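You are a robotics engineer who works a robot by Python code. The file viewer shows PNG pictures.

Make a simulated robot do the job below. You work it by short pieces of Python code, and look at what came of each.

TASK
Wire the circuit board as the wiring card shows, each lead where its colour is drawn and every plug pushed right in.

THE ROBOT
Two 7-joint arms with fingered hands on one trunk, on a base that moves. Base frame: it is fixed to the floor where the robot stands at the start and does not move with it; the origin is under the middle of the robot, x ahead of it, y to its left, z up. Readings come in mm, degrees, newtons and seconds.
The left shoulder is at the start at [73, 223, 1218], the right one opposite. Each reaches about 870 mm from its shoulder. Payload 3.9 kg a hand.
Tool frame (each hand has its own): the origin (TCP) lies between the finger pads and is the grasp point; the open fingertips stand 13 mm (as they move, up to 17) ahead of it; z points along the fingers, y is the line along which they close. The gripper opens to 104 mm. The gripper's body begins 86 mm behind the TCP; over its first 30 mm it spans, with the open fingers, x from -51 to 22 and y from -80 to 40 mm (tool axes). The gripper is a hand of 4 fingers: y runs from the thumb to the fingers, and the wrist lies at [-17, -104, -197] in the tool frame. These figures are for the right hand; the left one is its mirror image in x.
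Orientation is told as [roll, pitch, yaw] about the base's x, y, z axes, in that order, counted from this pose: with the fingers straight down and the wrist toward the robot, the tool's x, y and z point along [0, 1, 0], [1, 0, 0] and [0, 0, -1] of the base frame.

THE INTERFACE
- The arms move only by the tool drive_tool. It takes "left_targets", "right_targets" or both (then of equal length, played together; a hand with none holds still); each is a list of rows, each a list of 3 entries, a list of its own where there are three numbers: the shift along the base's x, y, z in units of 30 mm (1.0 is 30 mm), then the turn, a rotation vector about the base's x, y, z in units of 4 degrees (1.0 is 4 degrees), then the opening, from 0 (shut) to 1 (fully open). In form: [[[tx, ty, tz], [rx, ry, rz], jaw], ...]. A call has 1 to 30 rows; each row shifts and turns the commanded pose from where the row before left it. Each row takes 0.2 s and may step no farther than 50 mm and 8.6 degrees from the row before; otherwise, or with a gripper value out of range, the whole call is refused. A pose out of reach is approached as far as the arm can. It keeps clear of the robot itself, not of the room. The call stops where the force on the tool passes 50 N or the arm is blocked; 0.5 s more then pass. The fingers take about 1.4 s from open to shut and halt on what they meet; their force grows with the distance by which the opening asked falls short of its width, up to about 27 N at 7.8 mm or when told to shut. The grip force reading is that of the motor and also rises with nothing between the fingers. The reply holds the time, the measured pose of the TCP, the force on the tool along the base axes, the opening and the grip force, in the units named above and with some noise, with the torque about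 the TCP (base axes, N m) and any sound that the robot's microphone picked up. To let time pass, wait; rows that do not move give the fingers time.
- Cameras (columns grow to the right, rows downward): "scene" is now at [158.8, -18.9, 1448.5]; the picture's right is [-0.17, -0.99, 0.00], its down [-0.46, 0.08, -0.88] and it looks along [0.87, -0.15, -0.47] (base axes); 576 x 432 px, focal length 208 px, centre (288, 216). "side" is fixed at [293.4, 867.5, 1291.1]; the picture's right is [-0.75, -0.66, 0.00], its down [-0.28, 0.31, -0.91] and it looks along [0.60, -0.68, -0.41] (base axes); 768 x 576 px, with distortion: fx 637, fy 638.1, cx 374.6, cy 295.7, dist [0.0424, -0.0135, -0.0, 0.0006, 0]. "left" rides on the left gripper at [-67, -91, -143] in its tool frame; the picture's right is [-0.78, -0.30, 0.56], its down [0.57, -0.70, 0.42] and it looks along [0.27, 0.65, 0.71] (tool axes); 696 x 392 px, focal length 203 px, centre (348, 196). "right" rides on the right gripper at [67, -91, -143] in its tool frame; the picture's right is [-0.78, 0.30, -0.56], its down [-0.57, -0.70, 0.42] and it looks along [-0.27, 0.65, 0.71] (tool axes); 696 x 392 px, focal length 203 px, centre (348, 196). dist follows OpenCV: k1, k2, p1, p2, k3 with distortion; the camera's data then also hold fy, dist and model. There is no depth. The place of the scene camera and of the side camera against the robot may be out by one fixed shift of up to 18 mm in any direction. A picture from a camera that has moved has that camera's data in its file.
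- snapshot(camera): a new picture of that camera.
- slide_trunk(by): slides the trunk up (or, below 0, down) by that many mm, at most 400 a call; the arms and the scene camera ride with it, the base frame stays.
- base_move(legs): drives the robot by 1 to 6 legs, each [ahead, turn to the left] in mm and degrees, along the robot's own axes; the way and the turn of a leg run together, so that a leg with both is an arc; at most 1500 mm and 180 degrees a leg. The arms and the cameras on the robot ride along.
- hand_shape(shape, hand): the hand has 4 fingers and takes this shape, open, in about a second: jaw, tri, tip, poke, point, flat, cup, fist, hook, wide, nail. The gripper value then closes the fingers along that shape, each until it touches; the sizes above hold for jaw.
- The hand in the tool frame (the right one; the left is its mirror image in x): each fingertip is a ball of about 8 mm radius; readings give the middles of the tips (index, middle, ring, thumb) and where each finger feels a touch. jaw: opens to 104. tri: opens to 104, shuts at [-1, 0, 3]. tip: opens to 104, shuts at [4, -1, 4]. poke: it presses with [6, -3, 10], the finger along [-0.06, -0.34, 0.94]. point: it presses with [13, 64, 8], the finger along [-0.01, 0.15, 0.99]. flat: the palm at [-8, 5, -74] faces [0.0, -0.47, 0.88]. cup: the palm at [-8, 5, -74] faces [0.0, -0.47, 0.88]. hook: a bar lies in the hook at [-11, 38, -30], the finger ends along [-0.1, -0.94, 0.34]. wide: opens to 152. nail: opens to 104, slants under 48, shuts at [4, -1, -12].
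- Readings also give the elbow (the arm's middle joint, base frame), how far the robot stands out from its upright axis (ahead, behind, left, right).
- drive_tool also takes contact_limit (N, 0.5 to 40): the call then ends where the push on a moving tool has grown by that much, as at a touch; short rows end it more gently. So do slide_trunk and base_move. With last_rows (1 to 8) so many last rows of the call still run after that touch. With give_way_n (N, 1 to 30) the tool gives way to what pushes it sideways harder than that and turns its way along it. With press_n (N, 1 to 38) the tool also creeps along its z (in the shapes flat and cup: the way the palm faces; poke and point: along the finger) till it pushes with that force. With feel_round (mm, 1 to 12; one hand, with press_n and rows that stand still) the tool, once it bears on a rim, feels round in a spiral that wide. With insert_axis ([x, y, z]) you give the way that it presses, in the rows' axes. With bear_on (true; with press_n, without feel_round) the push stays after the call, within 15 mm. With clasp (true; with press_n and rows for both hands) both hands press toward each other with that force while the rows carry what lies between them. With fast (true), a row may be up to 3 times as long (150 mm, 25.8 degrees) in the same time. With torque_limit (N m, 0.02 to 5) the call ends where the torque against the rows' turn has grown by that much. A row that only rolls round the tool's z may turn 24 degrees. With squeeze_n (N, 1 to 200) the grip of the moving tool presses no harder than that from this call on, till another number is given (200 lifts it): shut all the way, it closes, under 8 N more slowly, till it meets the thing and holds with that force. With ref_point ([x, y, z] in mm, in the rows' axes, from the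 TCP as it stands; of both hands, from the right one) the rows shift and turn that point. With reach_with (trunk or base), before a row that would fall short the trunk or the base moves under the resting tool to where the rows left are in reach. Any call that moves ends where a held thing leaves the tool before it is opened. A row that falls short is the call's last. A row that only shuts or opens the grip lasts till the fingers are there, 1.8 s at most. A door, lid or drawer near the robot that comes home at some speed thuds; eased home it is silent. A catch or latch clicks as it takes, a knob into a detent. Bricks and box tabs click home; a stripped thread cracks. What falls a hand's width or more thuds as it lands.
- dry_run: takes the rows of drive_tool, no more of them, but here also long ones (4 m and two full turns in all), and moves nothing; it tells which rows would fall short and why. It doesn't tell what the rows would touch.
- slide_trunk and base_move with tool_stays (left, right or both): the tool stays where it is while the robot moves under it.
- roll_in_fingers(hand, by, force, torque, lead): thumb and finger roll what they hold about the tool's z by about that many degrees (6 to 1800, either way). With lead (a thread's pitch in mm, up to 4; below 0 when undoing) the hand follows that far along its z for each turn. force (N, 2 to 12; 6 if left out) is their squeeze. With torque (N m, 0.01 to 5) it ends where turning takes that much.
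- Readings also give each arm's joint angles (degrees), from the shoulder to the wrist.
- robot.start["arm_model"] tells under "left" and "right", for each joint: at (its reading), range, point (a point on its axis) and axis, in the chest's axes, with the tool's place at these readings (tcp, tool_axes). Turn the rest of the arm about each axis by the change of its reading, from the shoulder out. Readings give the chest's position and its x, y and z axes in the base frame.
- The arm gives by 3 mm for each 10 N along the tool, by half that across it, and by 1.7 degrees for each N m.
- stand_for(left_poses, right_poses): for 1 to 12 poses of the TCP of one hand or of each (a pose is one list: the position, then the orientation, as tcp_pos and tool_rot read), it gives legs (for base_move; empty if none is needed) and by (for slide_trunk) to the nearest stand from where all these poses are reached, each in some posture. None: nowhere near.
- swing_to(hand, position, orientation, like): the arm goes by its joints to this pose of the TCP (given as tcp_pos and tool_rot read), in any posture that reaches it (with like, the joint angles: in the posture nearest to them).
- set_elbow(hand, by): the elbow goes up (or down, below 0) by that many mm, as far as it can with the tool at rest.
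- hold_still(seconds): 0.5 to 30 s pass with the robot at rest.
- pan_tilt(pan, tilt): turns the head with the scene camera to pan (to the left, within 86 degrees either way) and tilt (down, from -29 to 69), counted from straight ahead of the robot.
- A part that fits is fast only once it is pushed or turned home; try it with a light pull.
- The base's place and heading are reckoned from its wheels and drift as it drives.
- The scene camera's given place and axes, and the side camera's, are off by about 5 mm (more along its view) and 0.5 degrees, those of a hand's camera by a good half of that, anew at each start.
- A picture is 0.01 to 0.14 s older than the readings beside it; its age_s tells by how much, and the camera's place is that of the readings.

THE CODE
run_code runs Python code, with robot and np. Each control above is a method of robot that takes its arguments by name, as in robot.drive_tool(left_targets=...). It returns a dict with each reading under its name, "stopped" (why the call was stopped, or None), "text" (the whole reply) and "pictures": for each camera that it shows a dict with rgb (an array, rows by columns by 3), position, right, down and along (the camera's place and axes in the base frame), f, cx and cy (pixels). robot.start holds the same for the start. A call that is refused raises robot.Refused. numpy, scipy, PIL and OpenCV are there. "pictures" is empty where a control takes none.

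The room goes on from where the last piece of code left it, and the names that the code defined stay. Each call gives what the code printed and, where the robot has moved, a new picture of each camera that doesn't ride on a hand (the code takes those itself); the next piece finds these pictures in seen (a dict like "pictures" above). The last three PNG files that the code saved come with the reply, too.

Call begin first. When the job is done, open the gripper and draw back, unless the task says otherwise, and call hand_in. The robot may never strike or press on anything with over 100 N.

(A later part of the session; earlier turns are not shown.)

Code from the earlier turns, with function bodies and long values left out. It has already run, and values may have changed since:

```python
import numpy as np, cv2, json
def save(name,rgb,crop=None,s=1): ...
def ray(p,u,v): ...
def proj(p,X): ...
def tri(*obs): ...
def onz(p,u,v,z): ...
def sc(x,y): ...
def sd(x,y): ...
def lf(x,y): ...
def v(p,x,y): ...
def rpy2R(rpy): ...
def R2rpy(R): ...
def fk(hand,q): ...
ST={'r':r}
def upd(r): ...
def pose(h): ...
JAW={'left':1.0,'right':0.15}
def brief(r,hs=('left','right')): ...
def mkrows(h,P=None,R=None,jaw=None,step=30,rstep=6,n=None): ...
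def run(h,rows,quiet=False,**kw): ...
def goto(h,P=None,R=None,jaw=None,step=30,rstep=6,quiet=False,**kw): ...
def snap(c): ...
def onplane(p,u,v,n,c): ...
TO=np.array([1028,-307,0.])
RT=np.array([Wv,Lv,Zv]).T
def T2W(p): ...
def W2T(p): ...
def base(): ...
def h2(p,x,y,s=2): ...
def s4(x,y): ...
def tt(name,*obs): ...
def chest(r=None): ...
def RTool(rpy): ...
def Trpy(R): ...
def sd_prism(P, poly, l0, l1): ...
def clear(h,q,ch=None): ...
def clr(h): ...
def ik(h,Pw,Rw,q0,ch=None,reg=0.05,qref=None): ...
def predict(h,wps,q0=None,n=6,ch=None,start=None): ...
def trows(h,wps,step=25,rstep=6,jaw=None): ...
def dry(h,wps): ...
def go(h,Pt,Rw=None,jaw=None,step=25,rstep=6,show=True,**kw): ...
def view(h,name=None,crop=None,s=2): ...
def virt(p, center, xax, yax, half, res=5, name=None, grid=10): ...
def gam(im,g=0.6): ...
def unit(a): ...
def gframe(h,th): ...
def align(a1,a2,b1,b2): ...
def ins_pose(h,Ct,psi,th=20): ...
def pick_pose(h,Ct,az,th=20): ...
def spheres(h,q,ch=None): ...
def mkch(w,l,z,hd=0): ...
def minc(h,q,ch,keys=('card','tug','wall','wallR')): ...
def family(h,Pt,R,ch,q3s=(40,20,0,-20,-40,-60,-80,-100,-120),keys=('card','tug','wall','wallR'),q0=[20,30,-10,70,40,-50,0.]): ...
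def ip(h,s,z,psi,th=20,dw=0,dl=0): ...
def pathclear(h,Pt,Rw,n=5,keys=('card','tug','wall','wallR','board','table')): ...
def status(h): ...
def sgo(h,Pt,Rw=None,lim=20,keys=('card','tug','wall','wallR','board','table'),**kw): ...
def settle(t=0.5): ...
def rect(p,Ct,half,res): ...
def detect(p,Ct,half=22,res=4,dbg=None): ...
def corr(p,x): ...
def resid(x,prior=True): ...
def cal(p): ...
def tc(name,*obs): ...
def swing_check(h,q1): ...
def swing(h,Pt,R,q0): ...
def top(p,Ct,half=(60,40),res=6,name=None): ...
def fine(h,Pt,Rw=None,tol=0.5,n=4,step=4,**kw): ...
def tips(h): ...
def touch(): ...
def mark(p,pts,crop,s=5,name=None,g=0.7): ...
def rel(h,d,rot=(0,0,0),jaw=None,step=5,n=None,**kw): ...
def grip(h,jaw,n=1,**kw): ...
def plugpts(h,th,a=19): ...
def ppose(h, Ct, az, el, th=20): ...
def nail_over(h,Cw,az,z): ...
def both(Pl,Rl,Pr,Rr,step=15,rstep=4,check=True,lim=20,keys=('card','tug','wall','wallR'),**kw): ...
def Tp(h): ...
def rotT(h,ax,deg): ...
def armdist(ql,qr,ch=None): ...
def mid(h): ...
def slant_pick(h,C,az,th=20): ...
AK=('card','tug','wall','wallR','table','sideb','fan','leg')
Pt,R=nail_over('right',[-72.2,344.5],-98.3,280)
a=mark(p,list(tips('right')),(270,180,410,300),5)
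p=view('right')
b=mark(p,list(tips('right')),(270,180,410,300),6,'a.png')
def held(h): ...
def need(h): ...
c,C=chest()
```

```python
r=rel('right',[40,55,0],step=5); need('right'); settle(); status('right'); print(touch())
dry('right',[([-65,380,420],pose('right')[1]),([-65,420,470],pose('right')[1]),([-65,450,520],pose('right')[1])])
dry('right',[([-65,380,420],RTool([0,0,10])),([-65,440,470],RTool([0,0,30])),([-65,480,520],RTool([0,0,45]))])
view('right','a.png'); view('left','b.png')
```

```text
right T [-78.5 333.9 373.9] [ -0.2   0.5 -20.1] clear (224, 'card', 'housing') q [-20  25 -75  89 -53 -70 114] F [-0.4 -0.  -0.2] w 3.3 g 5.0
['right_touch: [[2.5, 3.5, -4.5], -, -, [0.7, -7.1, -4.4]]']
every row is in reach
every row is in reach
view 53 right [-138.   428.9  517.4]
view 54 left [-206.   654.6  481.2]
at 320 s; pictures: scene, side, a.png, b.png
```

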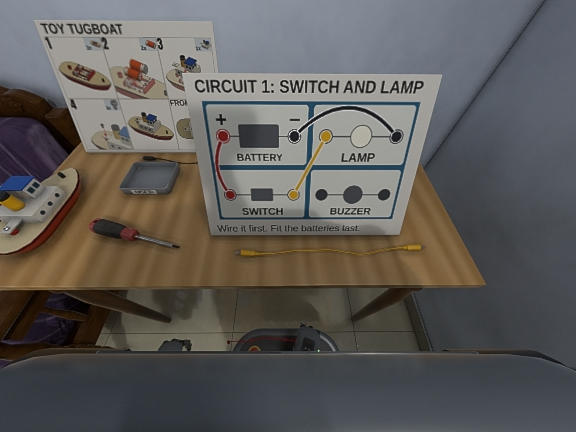

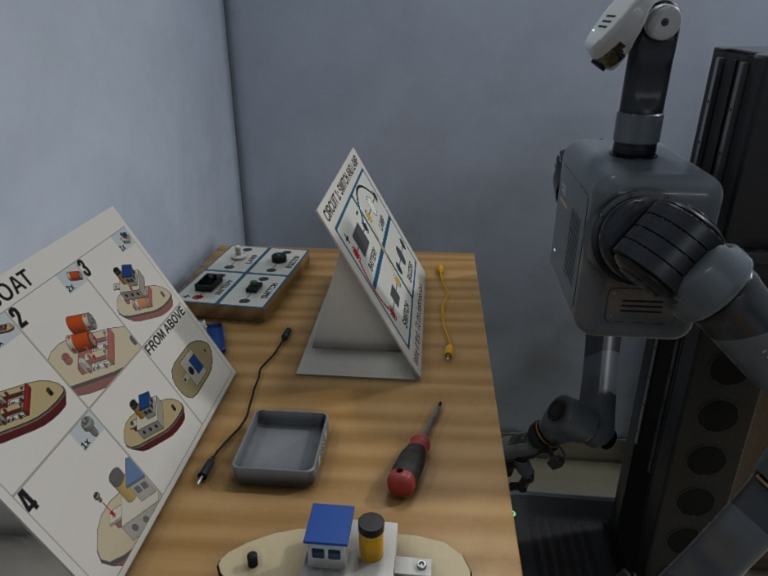

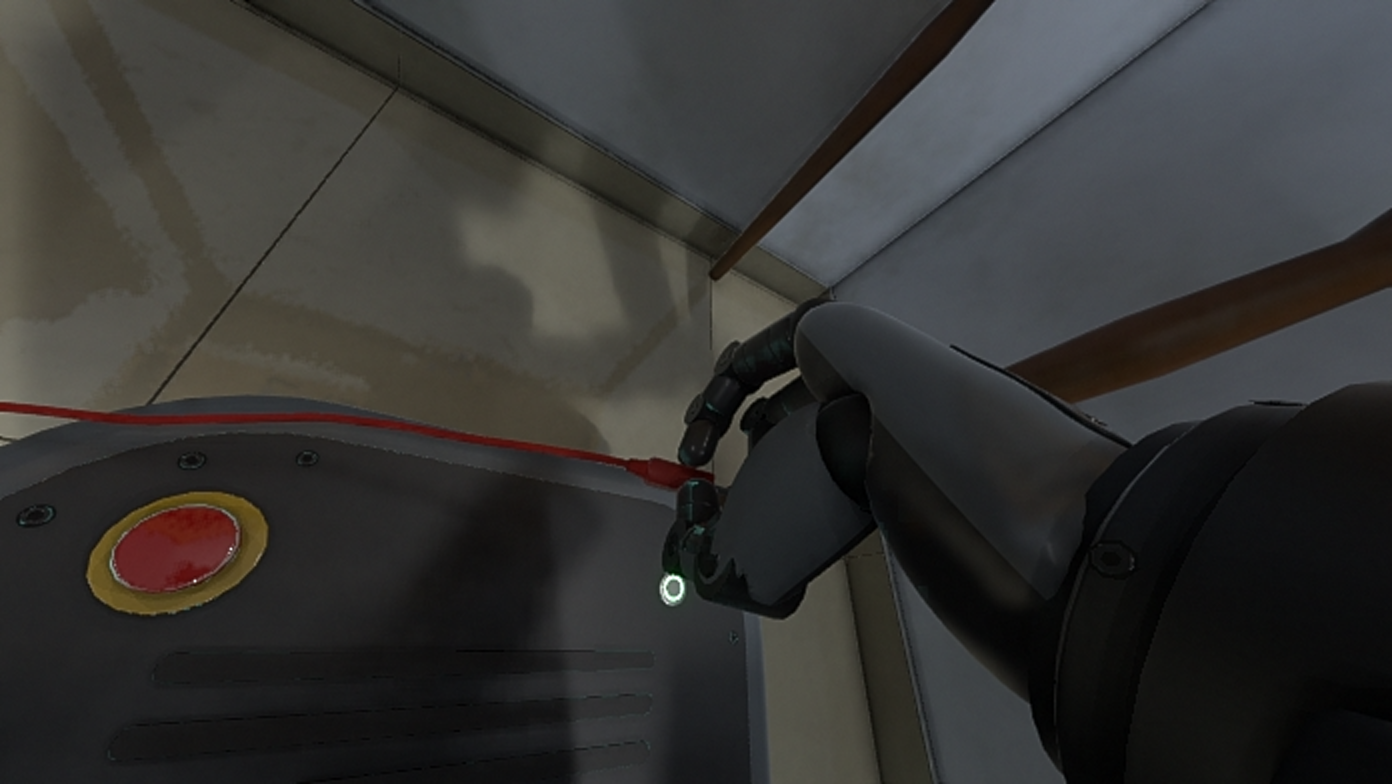

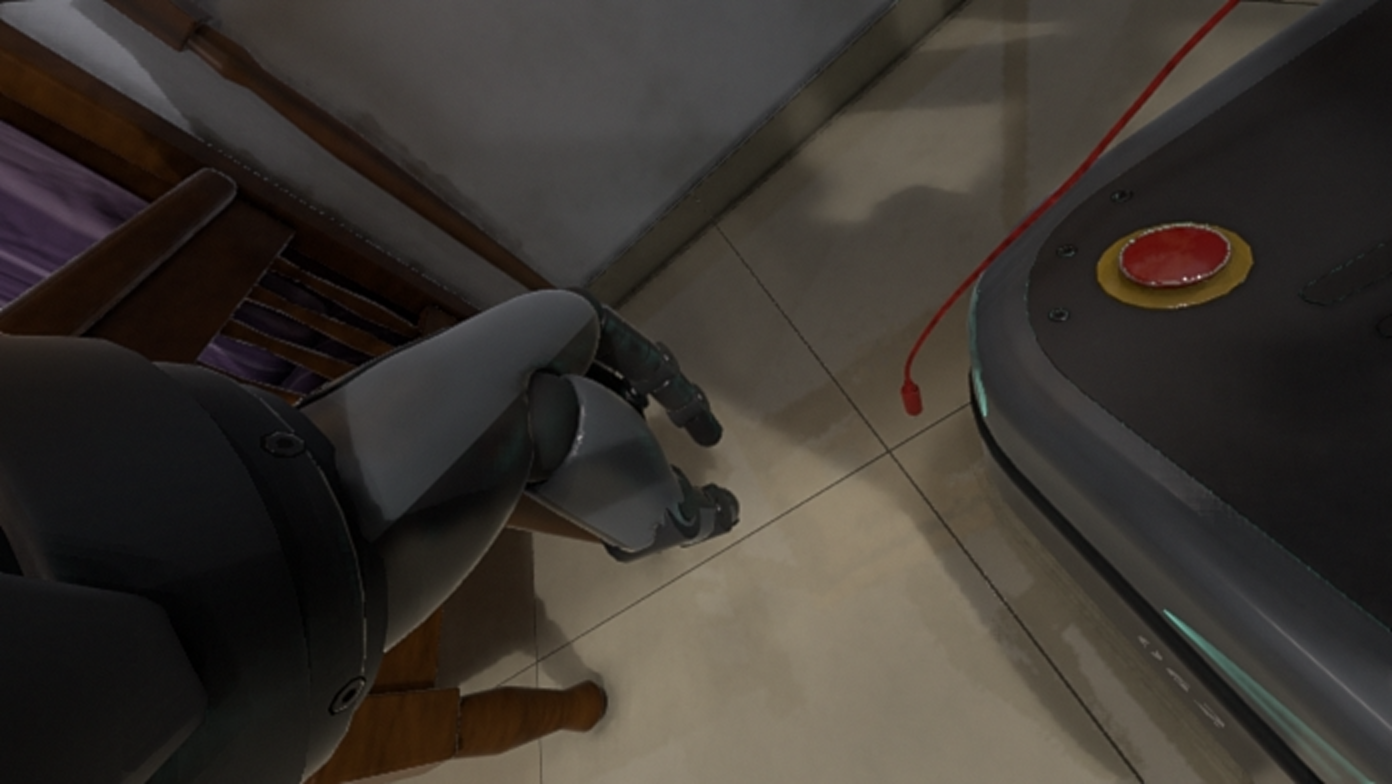

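```python
for Pt,yaw in [([-70,390,420],-10),([-70,450,470],5),([-75,480,520],15)]:
    w,e=pathclear('right',Pt,RTool([0,0,yaw]),keys=AK); print(w,e)
    if w[0]<20: break
    r=go('right',Pt,RTool([0,0,yaw]),step=6,rstep=2,show=False,contact_limit=2); need('right'); status('right'); print(touch())
    if r['stopped']: break
settle(); view('right','a.png'); view('left','b.png')
```

```text
(70, 'table', 'housing') 0.003019447993648501
right T [-69.1 391.6 421. ] [  0.2  -0.1 -10. ] clear (198, 'card', 'housing') q [-18  22 -79  94 -53 -73 102] F [-0.3 -1.2 -0.2] w 3.3 g 5.2
['right_touch: [[3.5, 3.0, -3.9], -, -, [1.1, -8.1, -5.0]]']
(65, 'table', 'housing') 0.004068889788495859
right T [-68.5 450.2 470.3] [-0.   0.2  4.9] clear (178, 'card', 'housing') q [-15  20 -84 101 -50 -74  86] F [-0.5  0.8 -0.9] w 3.3 g 5.3
['right_touch: [[4.0, 2.2, -4.0], -, -, [0.4, -7.8, -4.2]]']
(56, 'table', 'palm') 0.003702886544456093
right T [-74.8 477.2 518.6] [-0.2 -0.1 15. ] clear (171, 'card', 'housing') q [-14  18 -87 108 -48 -76  73] F [0.6 0.6 0.2] w 3.3 g 5.0
['right_touch: [[2.7, 3.6, -4.0], -, -, [1.0, -8.4, -5.8]]']
view 55 right [-179.8  519.8  661.8]
view 56 left [-206.   654.6  481.2]
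at 330 s; pictures: scene, side, a.png, b.png
```

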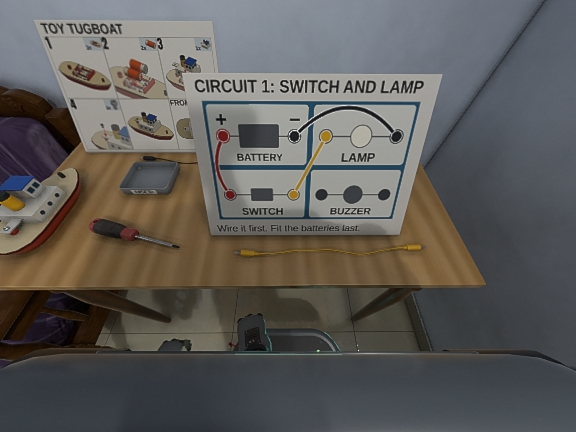

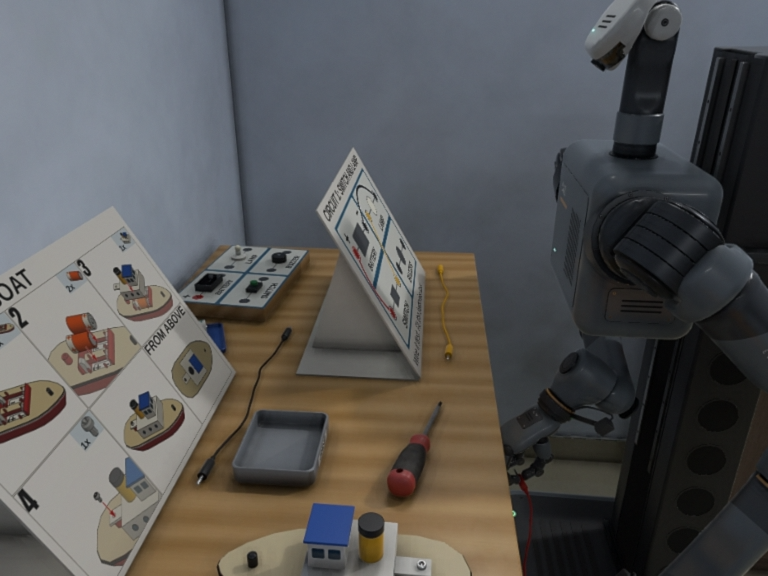

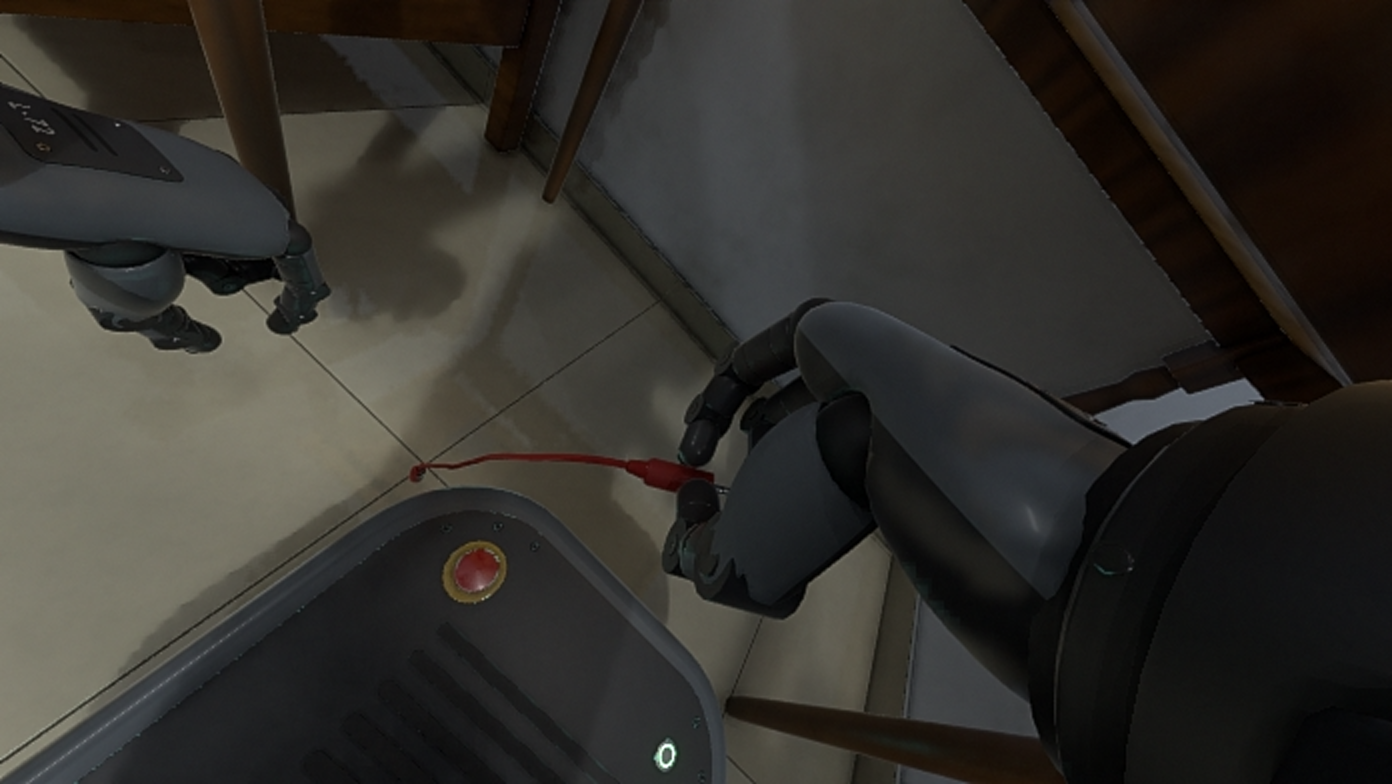

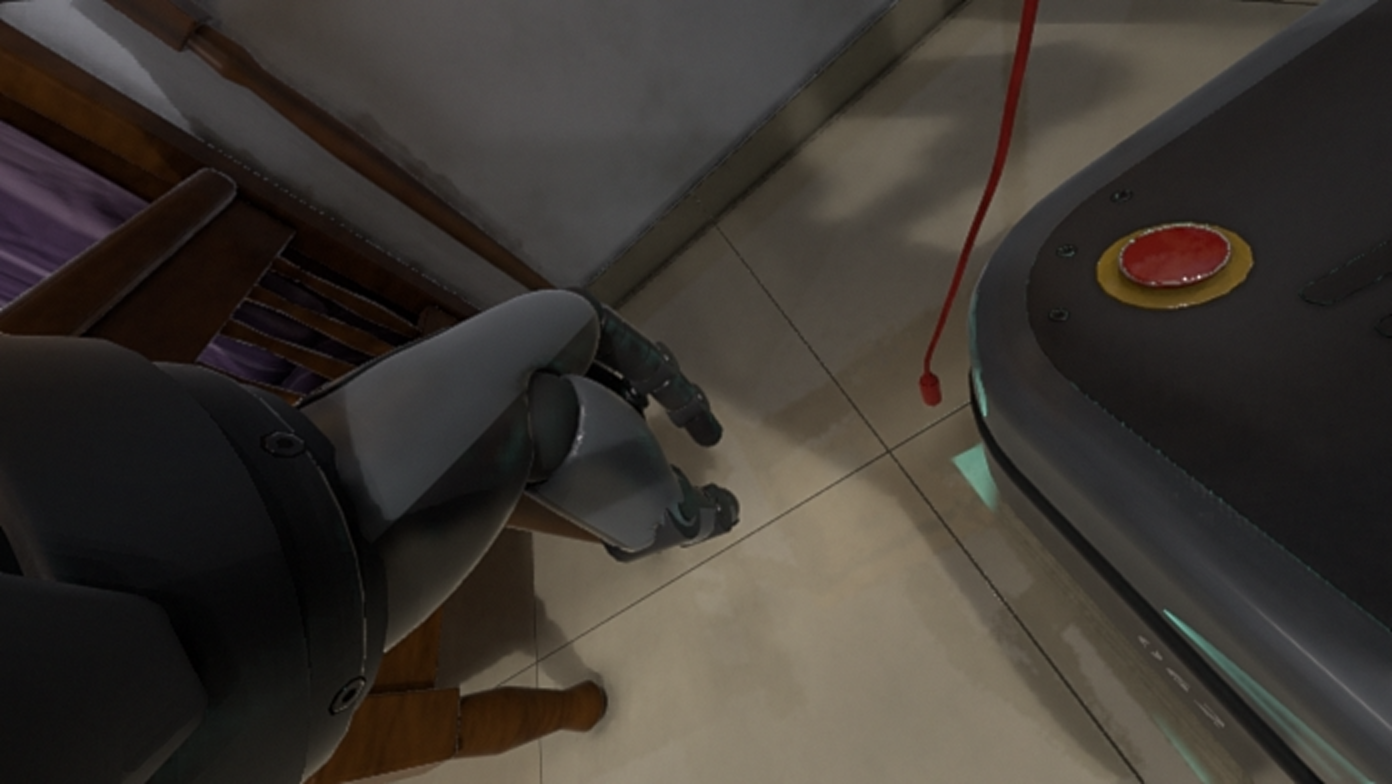

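```python
r=go('right',[-108,495,525],RTool([0,0,20]),step=5,rstep=2,show=False,contact_limit=2); need('right'); status('right')
c,C=chest()
print([minc('right',ST['r']['right_joint angles'],(c+[0,0,dz],C),AK) for dz in range(0,480,60)])
r=upd(robot.slide_trunk(by=100,contact_limit=2)); print(r['stopped']); need('right'); settle(); status('right'); print(touch())
view('right','a.png'); view('left','b.png')
```

```text
right T [-109.9  498.6  526.2] [ 0.   0.2 19.9] clear (200, 'card', 'housing') q [-14  18 -92 107 -49 -76  72] F [ 0.3 -0.4 -0.4] w 3.3 g 5.7
[(76, 'table', 'palm'), (55, 'table', 'ring'), (54, 'table', 'ring'), (56, 'table', 'ring'), (69, 'table', 'index'), (111, 'table', 'index'), (164, 'table', 'index'), (173, 'fan', 'upper')]
None
right T [-108.7  498.4  626.4] [ 0.1  0.2 19.7] clear (167, 'card', 'palm') q [-14  18 -92 108 -48 -77  72] F [ 0.2  0.3 -0.4] w 3.7 g 5.3
['right_touch: [[3.2, 3.0, -3.7], -, -, [0.0, -7.2, -5.1]]']
view 57 right [-216.   529.5  768.5]
view 58 left [-205.8  655.4  581.3]
at 340 s; pictures: scene, side, a.png, b.png
```

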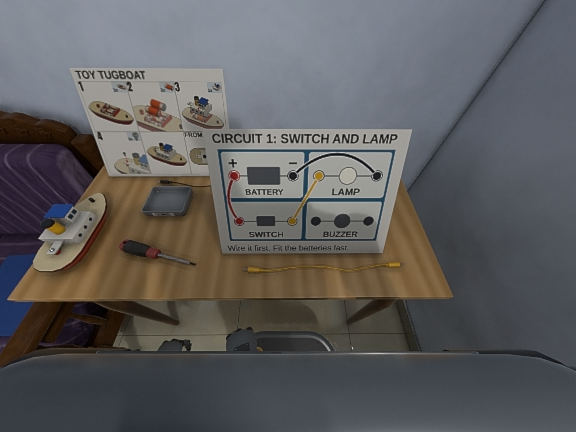

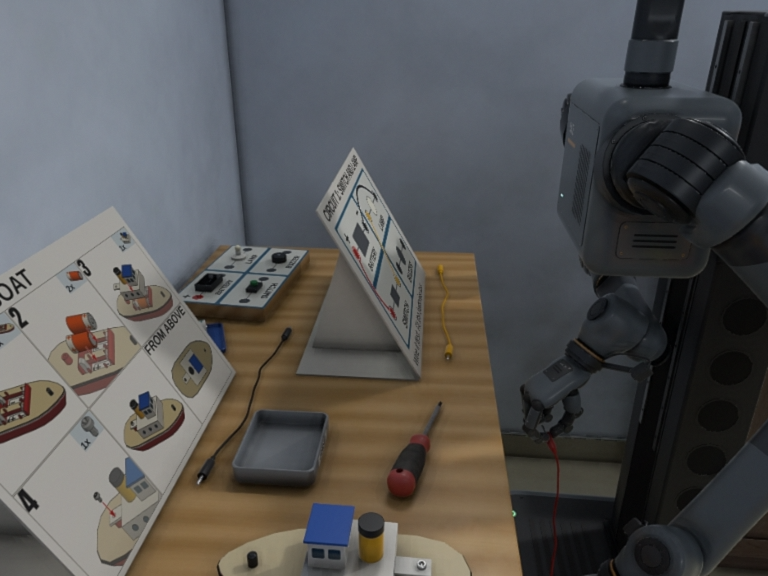

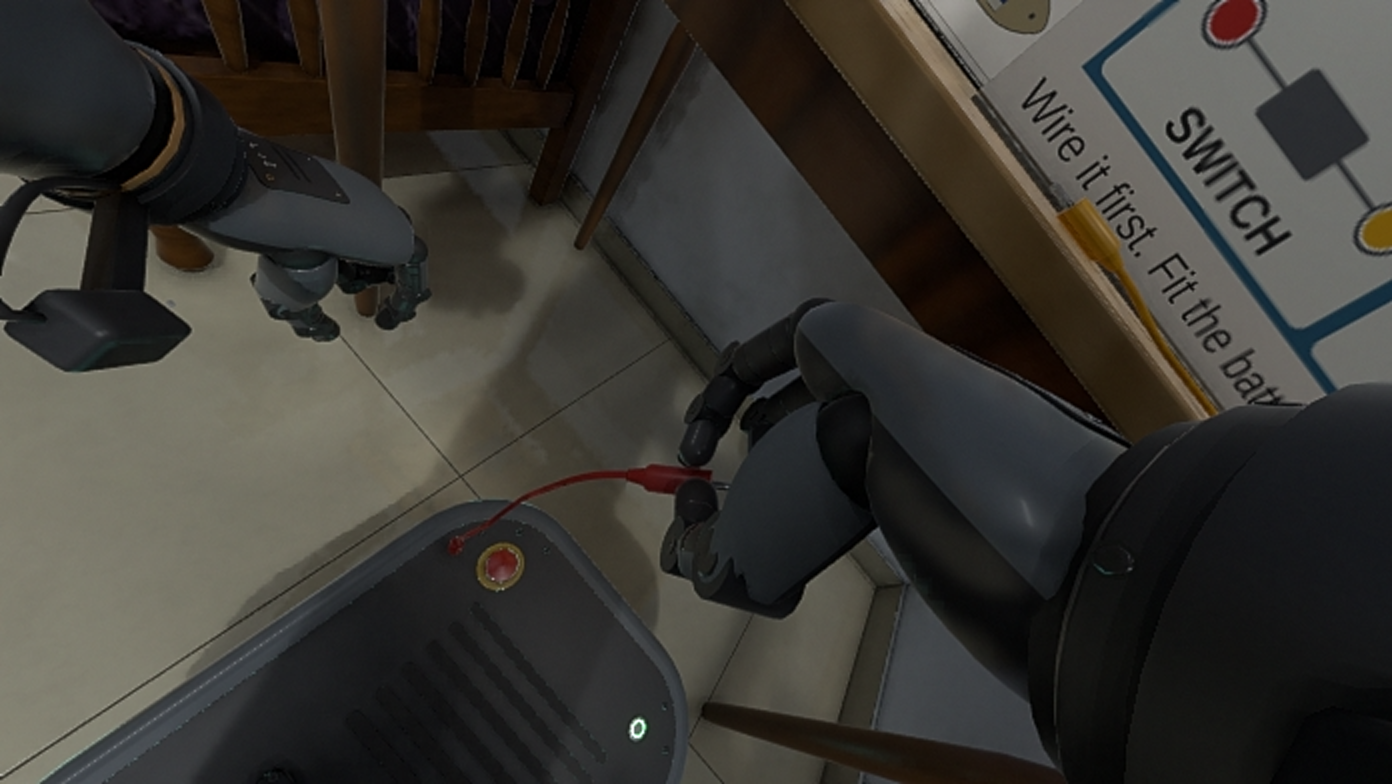

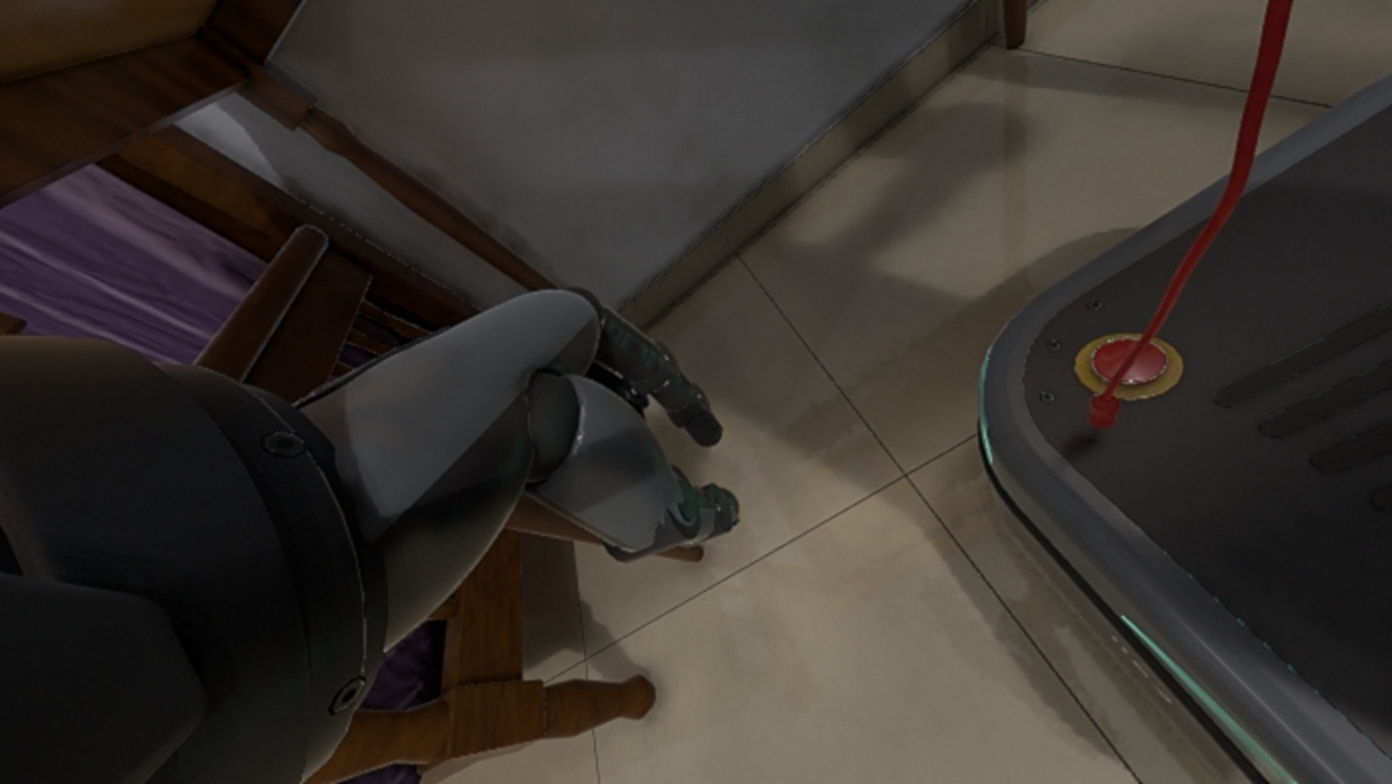

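```python
r=upd(robot.slide_trunk(by=380,contact_limit=5)); print(r['stopped']); need('right'); settle(); base(); status('right'); status('left'); print(touch())
predict('right',[([-40,420,1020],RTool([0,0,20])),([100,420,1080],RTool([0,0,30])),([160,480,1230],RTool([0,0,40]))])
dry('right',[([-40,420,1020],RTool([0,0,20])),([100,420,1080],RTool([0,0,30])),([160,480,1230],RTool([0,0,40]))])
view('right','a.png')
```

```text
None
base w,l,head [-255.5  387.1] -0.1 out [238.0, 241.0, 400.0, 331.0] chest [594.4, -148.4, 1473.0]
right T [-109.2  497.8 1004.9] [ 0.1  0.2 19.7] clear (282, 'card', 'index') q [-14  18 -92 108 -48 -76  72] F [-0.   0.  -0.1] w 3.1 g 4.2
left T [-113.2  724.1  819.3] [ 0.1 -0.1  0.2] clear (245, 'card', 'index') q [-53  15  -6  84 -48  10  56] F [-0.  -0.3  0.3] w 19.4 g 0.0
['right_touch: [[2.0, 2.4, -3.6], -, -, [1.1, -8.2, -5.9]]']
-> [-40, 420, 1020] err 0.0 q [-10.  31. -83. 122. -39. -73.  66.] {}
-> [100, 420, 1080] err 0.0 q [  8.  29. -67. 126.  -8. -75.  46.] {}
-> [160, 480, 1230] err 0.0 q [ 30.  15. -55. 127.  16. -95.  35.] {}
every row is in reach
view 59 right [-217.   529.8 1148.6]
at 366 s; pictures: scene, side, a.png
```

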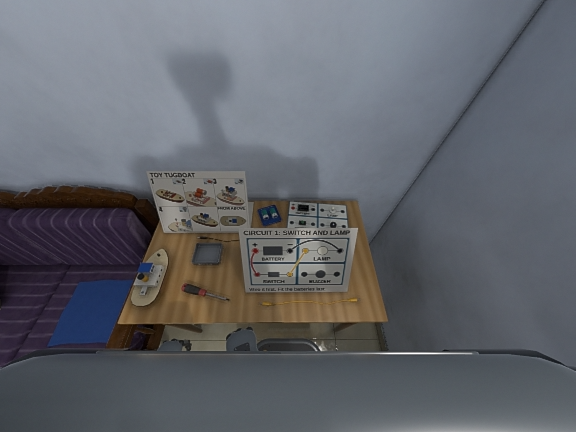

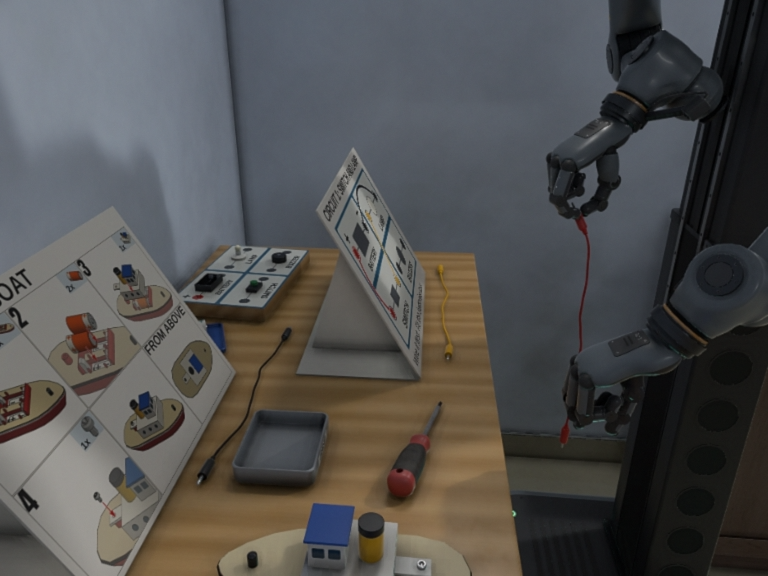

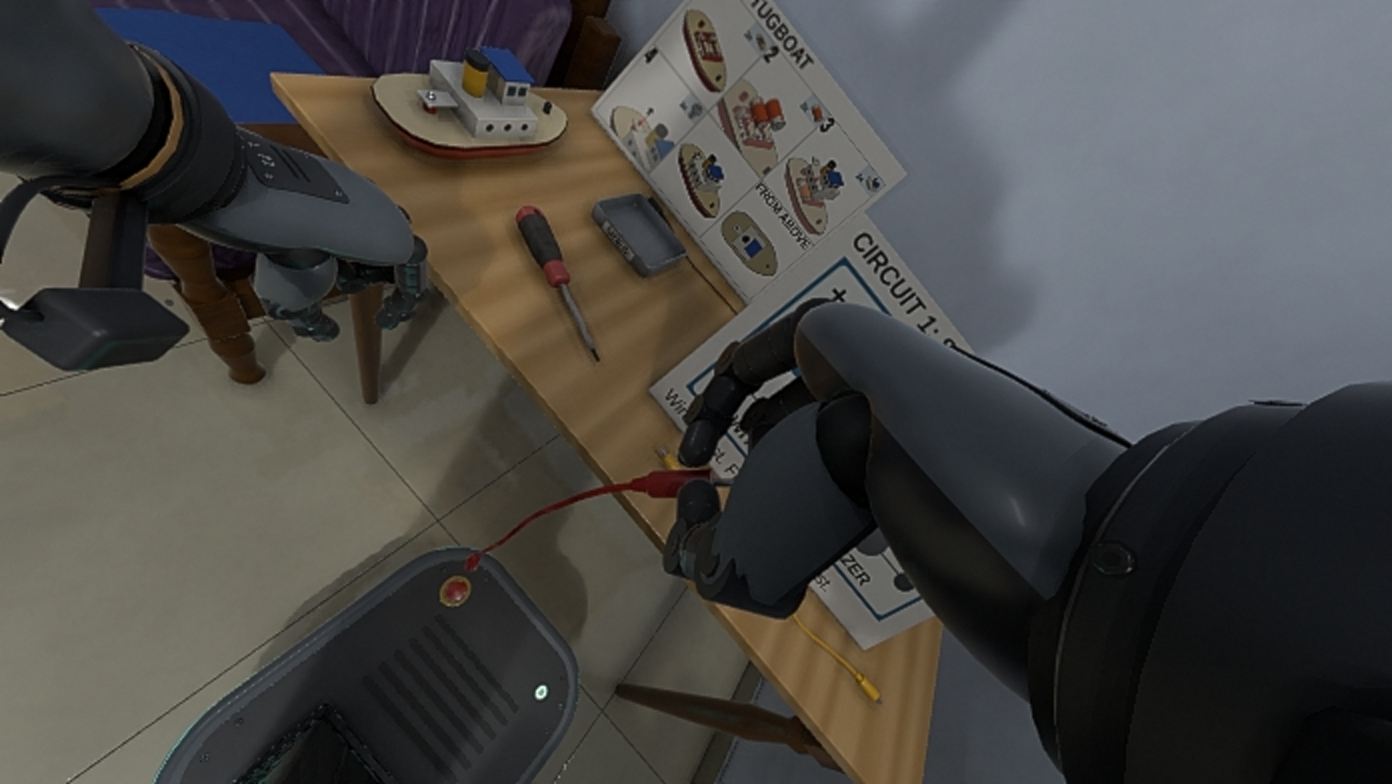

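```python
wp=[([-50,500,1050],RTool([0,-15,55])),([-30,520,1160],RTool([0,-30,70])),([180,570,1180],RTool([0,-30,60]))]
predict('right',wp); dry('right',wp)
```

```text
-> [-50, 500, 1050] err 0.0 q [  7.  35. -93. 122. -35. -50.  55.] {}
-> [-30, 520, 1160] err 0.0 q [ 18.  43. -91. 135. -28. -36.  50.] {}
-> [180, 570, 1180] err 0.0 q [ 40.  31. -76. 113.  -4. -34.  54.] {}
every row is in reach
at 366 s; pictures: scene, side
```

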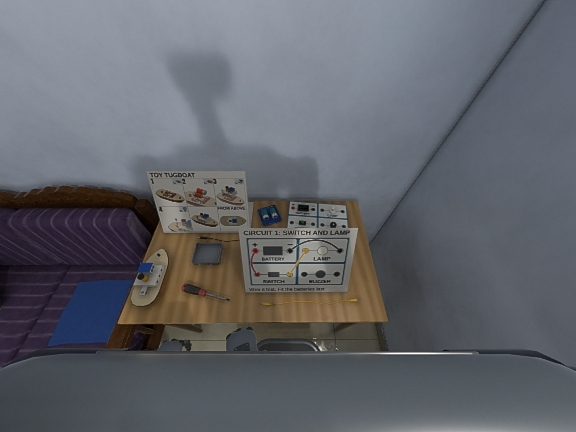

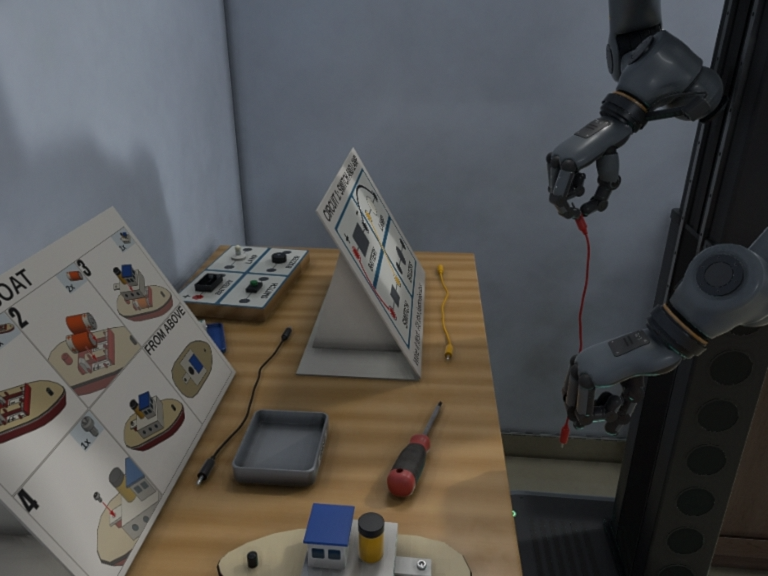

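```python
wp=[([-50,510,1050],RTool([0,-10,50])),([-30,560,1165],RTool([0,-20,65])),([190,590,1185],RTool([0,-15,50]))]
for Pt,R in wp:
    r=go('right',Pt,R,step=10,rstep=3,show=False); need('right'); status('right'); print(touch(), [l for l in r['text'].split('\n') if 'reach' in l])
settle(1); view('right','a.png'); view('left','b.png')
```

```text
right T [ -48.5  509.5 1052.6] [ -0.  -10.3  50.3] clear (239, 'wallR', 'upper') q [  4  29 -91 121 -32 -58  51] F [-0.8 -0.5  0.1] w 3.5 g 3.4
['right_touch: [[3.6, 3.1, -4.1], -, -, [-0.7, -7.6, -4.8]]'] []
right T [ -39.   536.5 1111.1] [  0.4 -15.4  58.3] clear (247, 'wallR', 'upper') q [  9  27 -90 128 -24 -58  43] F [-0.4 -0.1  0.3] w 3.1 g 2.4
['right_touch: [[3.3, 1.7, -4.2], -, -, [-0.5, -8.1, -6.2]]'] ["right hand out of reach, approached as far as the arm can: row 8 (row 8: the arm would meet the robot's body; short by 8.0 mm and 1.0 degrees)"]
right T [ 190.8  590.8 1188.2] [  0.2 -14.9  50.2] clear (185, 'card', 'thumb') q [ 34  12 -65 109   9 -64  36] F [-0.  -0.7 -0.2] w 3.1 g 2.4
['right_touch: [[3.2, 0.8, -3.7], -, -, [0.0, -7.6, -6.4]]'] []
view 60 right [  59.7  537.4 1300.3]
view 61 left [-203.2  656.1  960.8]
at 378 s; pictures: scene, side, a.png, b.png
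```

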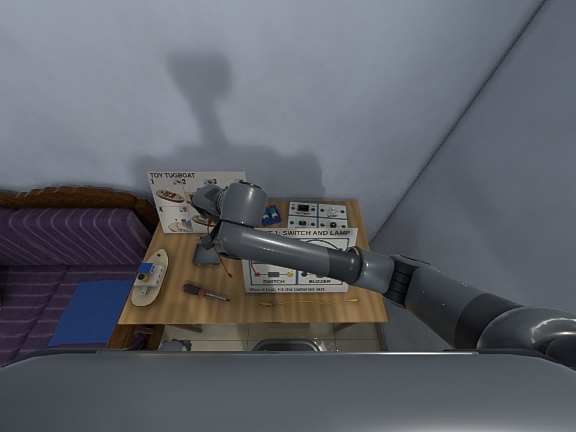

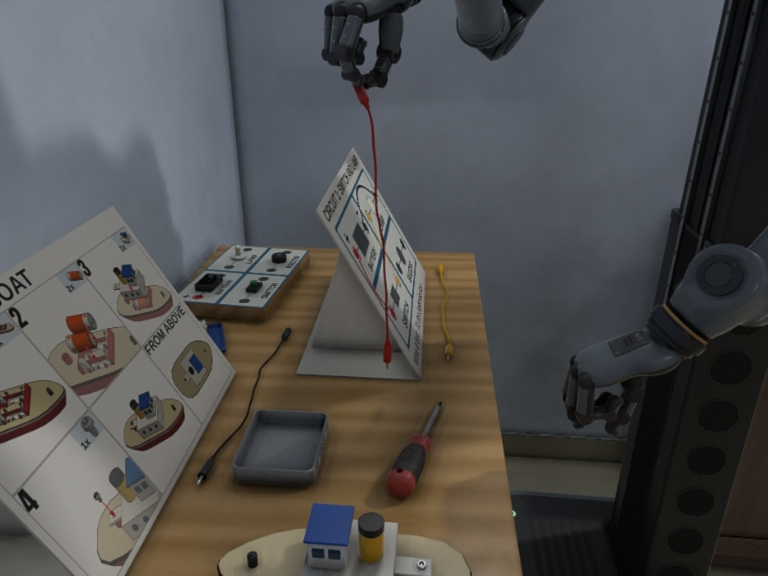

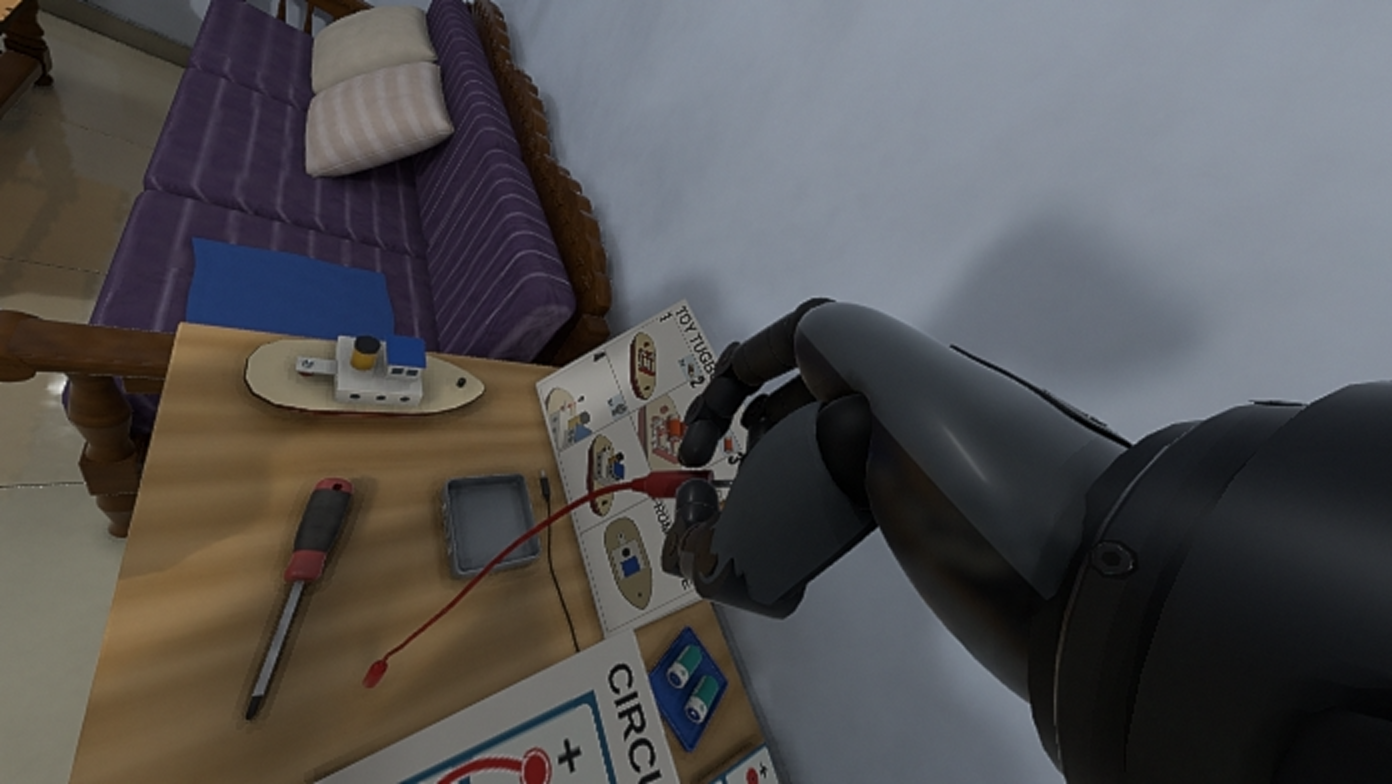

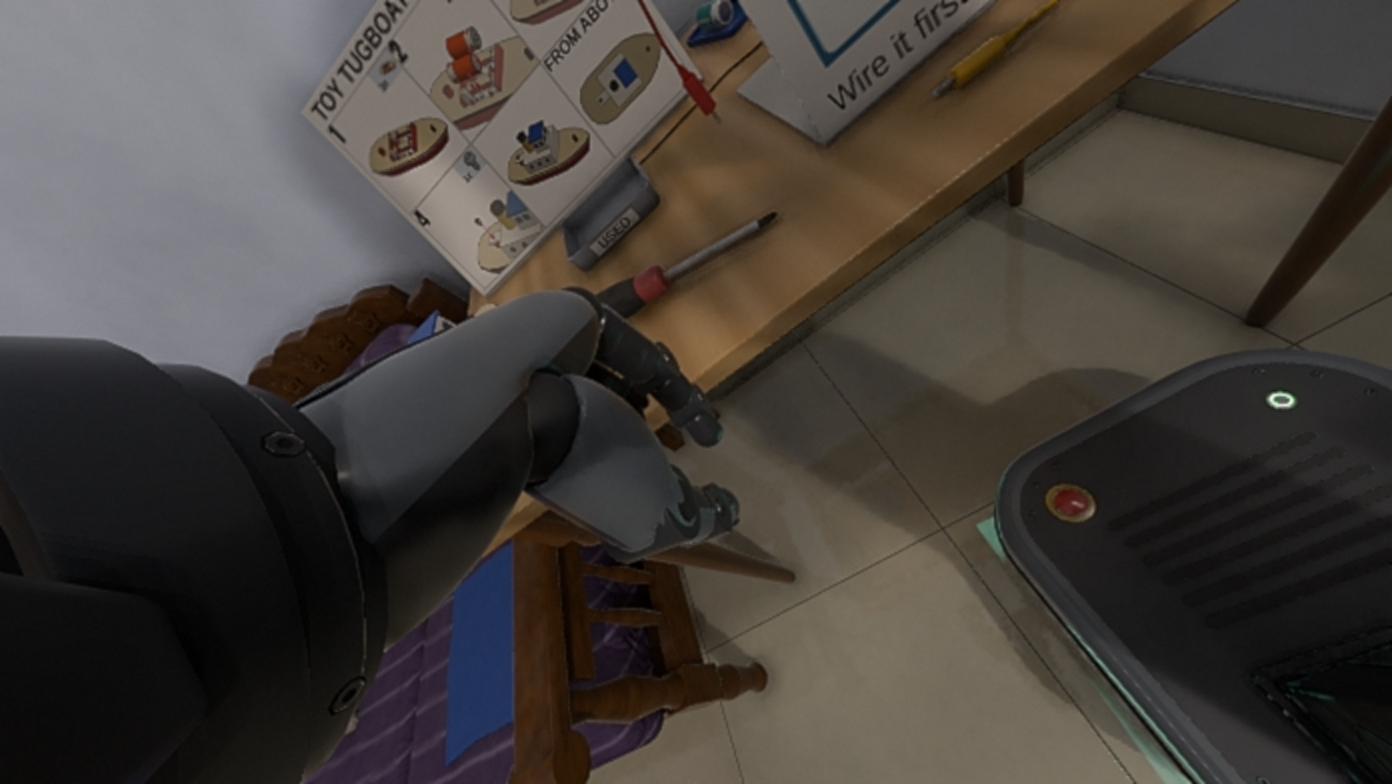

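```python
tc('tip',(60,366,689),(61,720,123))
tc('rear',(60,380,665),(61,691,79))
r=upd(robot.hand_shape(shape='tri',hand='left')); JAW['left']=1
def redc(p,box):
    x0,y0,x1,y1=box; a=p['rgb'][y0:y1,x0:x1].astype(float); m=np.clip((a[...,0]-1.5*a[...,1])/(a[...,0]+1)*4,0,1); yy,xx=np.indices(m.shape); return np.round([x0+(m*xx).sum()/m.sum(),y0+(m*yy).sum()/m.sum()],2)
for j in (0.35,0.2,0.1):
    r=grip('left',j,squeeze_n=5); print(j,r['left_width'],r['left_fingertips']); print(redc(snap('left'),(335,30,370,65)))
r=grip('left',0.38); print(touch(),r['right_finger_force'],redc(snap('left'),(335,30,370,65)))
```

```text
tip [135.1 604.1 814.7] [3.5, 3.5]
rear [137.8 609.3 851. ] [0.1, 0.1]
0.35 35.9 [[-9.3, 26.5, 4.9], [10.9, 25.6, 3.5], [30.5, -7.5, -54.0], [-0.5, -26.7, 2.7]]
[344.32  45.97]
0.2 20.1 [[-7.9, 18.5, 3.9], [11.2, 17.4, 3.0], [29.9, -6.7, -55.2], [-0.2, -18.5, 2.6]]
[344.22  46.05]
0.1 9.4 [[-8.8, 12.4, 4.0], [11.4, 12.6, 4.3], [30.2, -7.3, -54.3], [-0.2, -13.7, 3.5]]
[344.3   46.05]
['right_touch: [[3.0, 1.8, -5.1], -, -, [-1.1, -8.3, -4.3]]'] 3.3 [344.29  46.04]
at 388 s; pictures: scene, side
```

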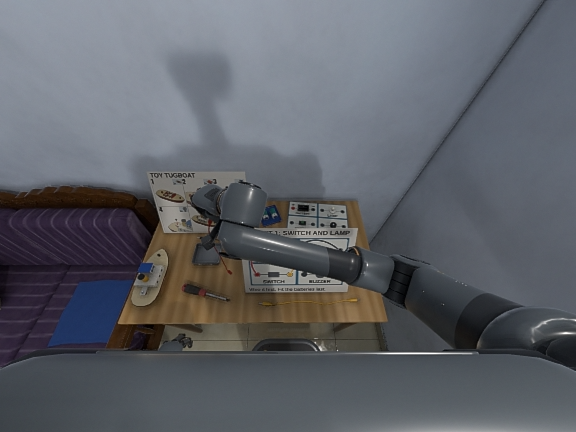

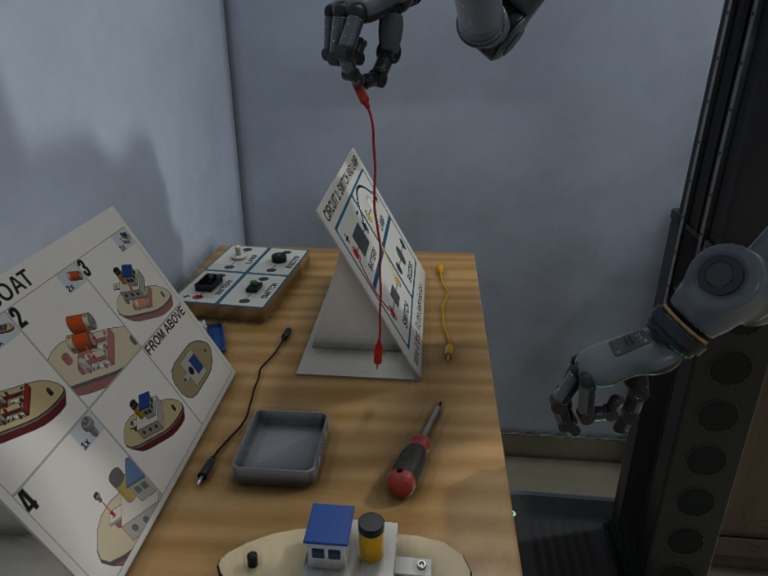

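```python
def tframe(h,th):
    m=np.array([1 if h=='right' else -1,1,1.]); t=np.radians(th)
    return np.array([-0.8,1.5,3.7])*m,np.array([0,1.,0]),np.array([-np.sin(t),0,np.cos(t)])*m
def tri_pose(h,Ct,psi,th=20,pdir=(0,0,-1)):
    c,n,p=tframe(h,th); a=np.radians(psi)
    R=RT@align(p,n,pdir,[np.cos(a),np.sin(a),0]); return (RT.T@(T2W(Ct)-R@c-TO)).round(2),R
Pt,R=tri_pose('left',[145,680,845],0)
wp=[([-90,724,870],RTool([0,0,0])),([20,720,870],RTool([0,0,0])),(Pt,R)]
predict('left',wp); dry('left',wp)
```

```text
-> [-90, 724, 870] err 0.0 q [-56.  27. -13.  97. -46.   0.  65.] {}
-> [20, 720, 870] err 0.0 q [-38.  43. -26.  97. -32. -15.  71.] {}
-> [143.5  680.51 848.75] err 0.0 q [ -9.  48. -45.  79.  -8.  -1.  79.] {}
every row is in reach
at 388 s; pictures: scene, side
```

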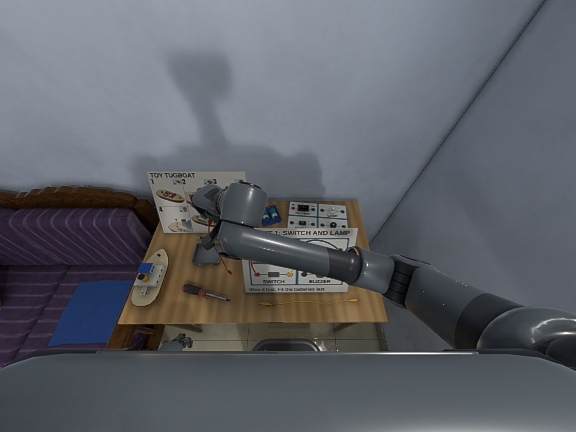

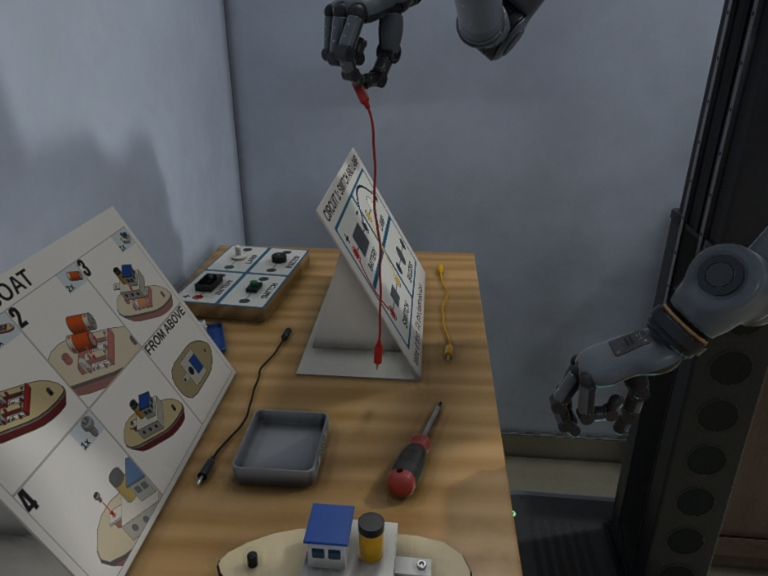

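```python
for P_,R_ in wp[:2]: sgo('left',P_,R_,keys=AK)
r=upd(robot.set_elbow(hand='left',by=-45)); status('left')
sgo('left',Pt,R,keys=AK); need('right'); settle()
view('left','a.png'); view('right','b.png'); print(touch())
```

```text
left T [-88.2 723.2 871.9] [0.1 0.  0.4] clear (248, 'card', 'index') q [-56  28 -13  97 -45  -1  66] F [ 0.5 -0.1  0.6] w 39.2 g 0.2
left T [ 19.2 721.7 870.1] [ 0.3  0.5 -0.3] clear (179, 'card', 'index') q [-37  44 -27  97 -32 -16  72] F [ 0.3 -0.5 -0.6] w 39.2 g 0.1
left T [ 20.5 719.7 870.1] [-0.2  0.2 -0.3] clear (179, 'card', 'index') q [-42  18  -9 105  12 -24   1] F [-0.7  0.  -0.2] w 39.2 g 0.1
left T [142.2 683.5 845.6] [-19.6   0.    0.2] clear (119, 'card', 'index') q [-18  30 -17  89  48 -24   0] F [-0.4  1.  -1.1] w 39.3 g 0.1
view 62 left [  51.3  666.2 1003.7]
view 63 right [  60.1  537.7 1300.2]
['right_touch: [[2.8, 2.0, -6.0], -, -, [-0.4, -9.6, -5.5]]']
at 394 s; pictures: scene, side, a.png, b.png
```

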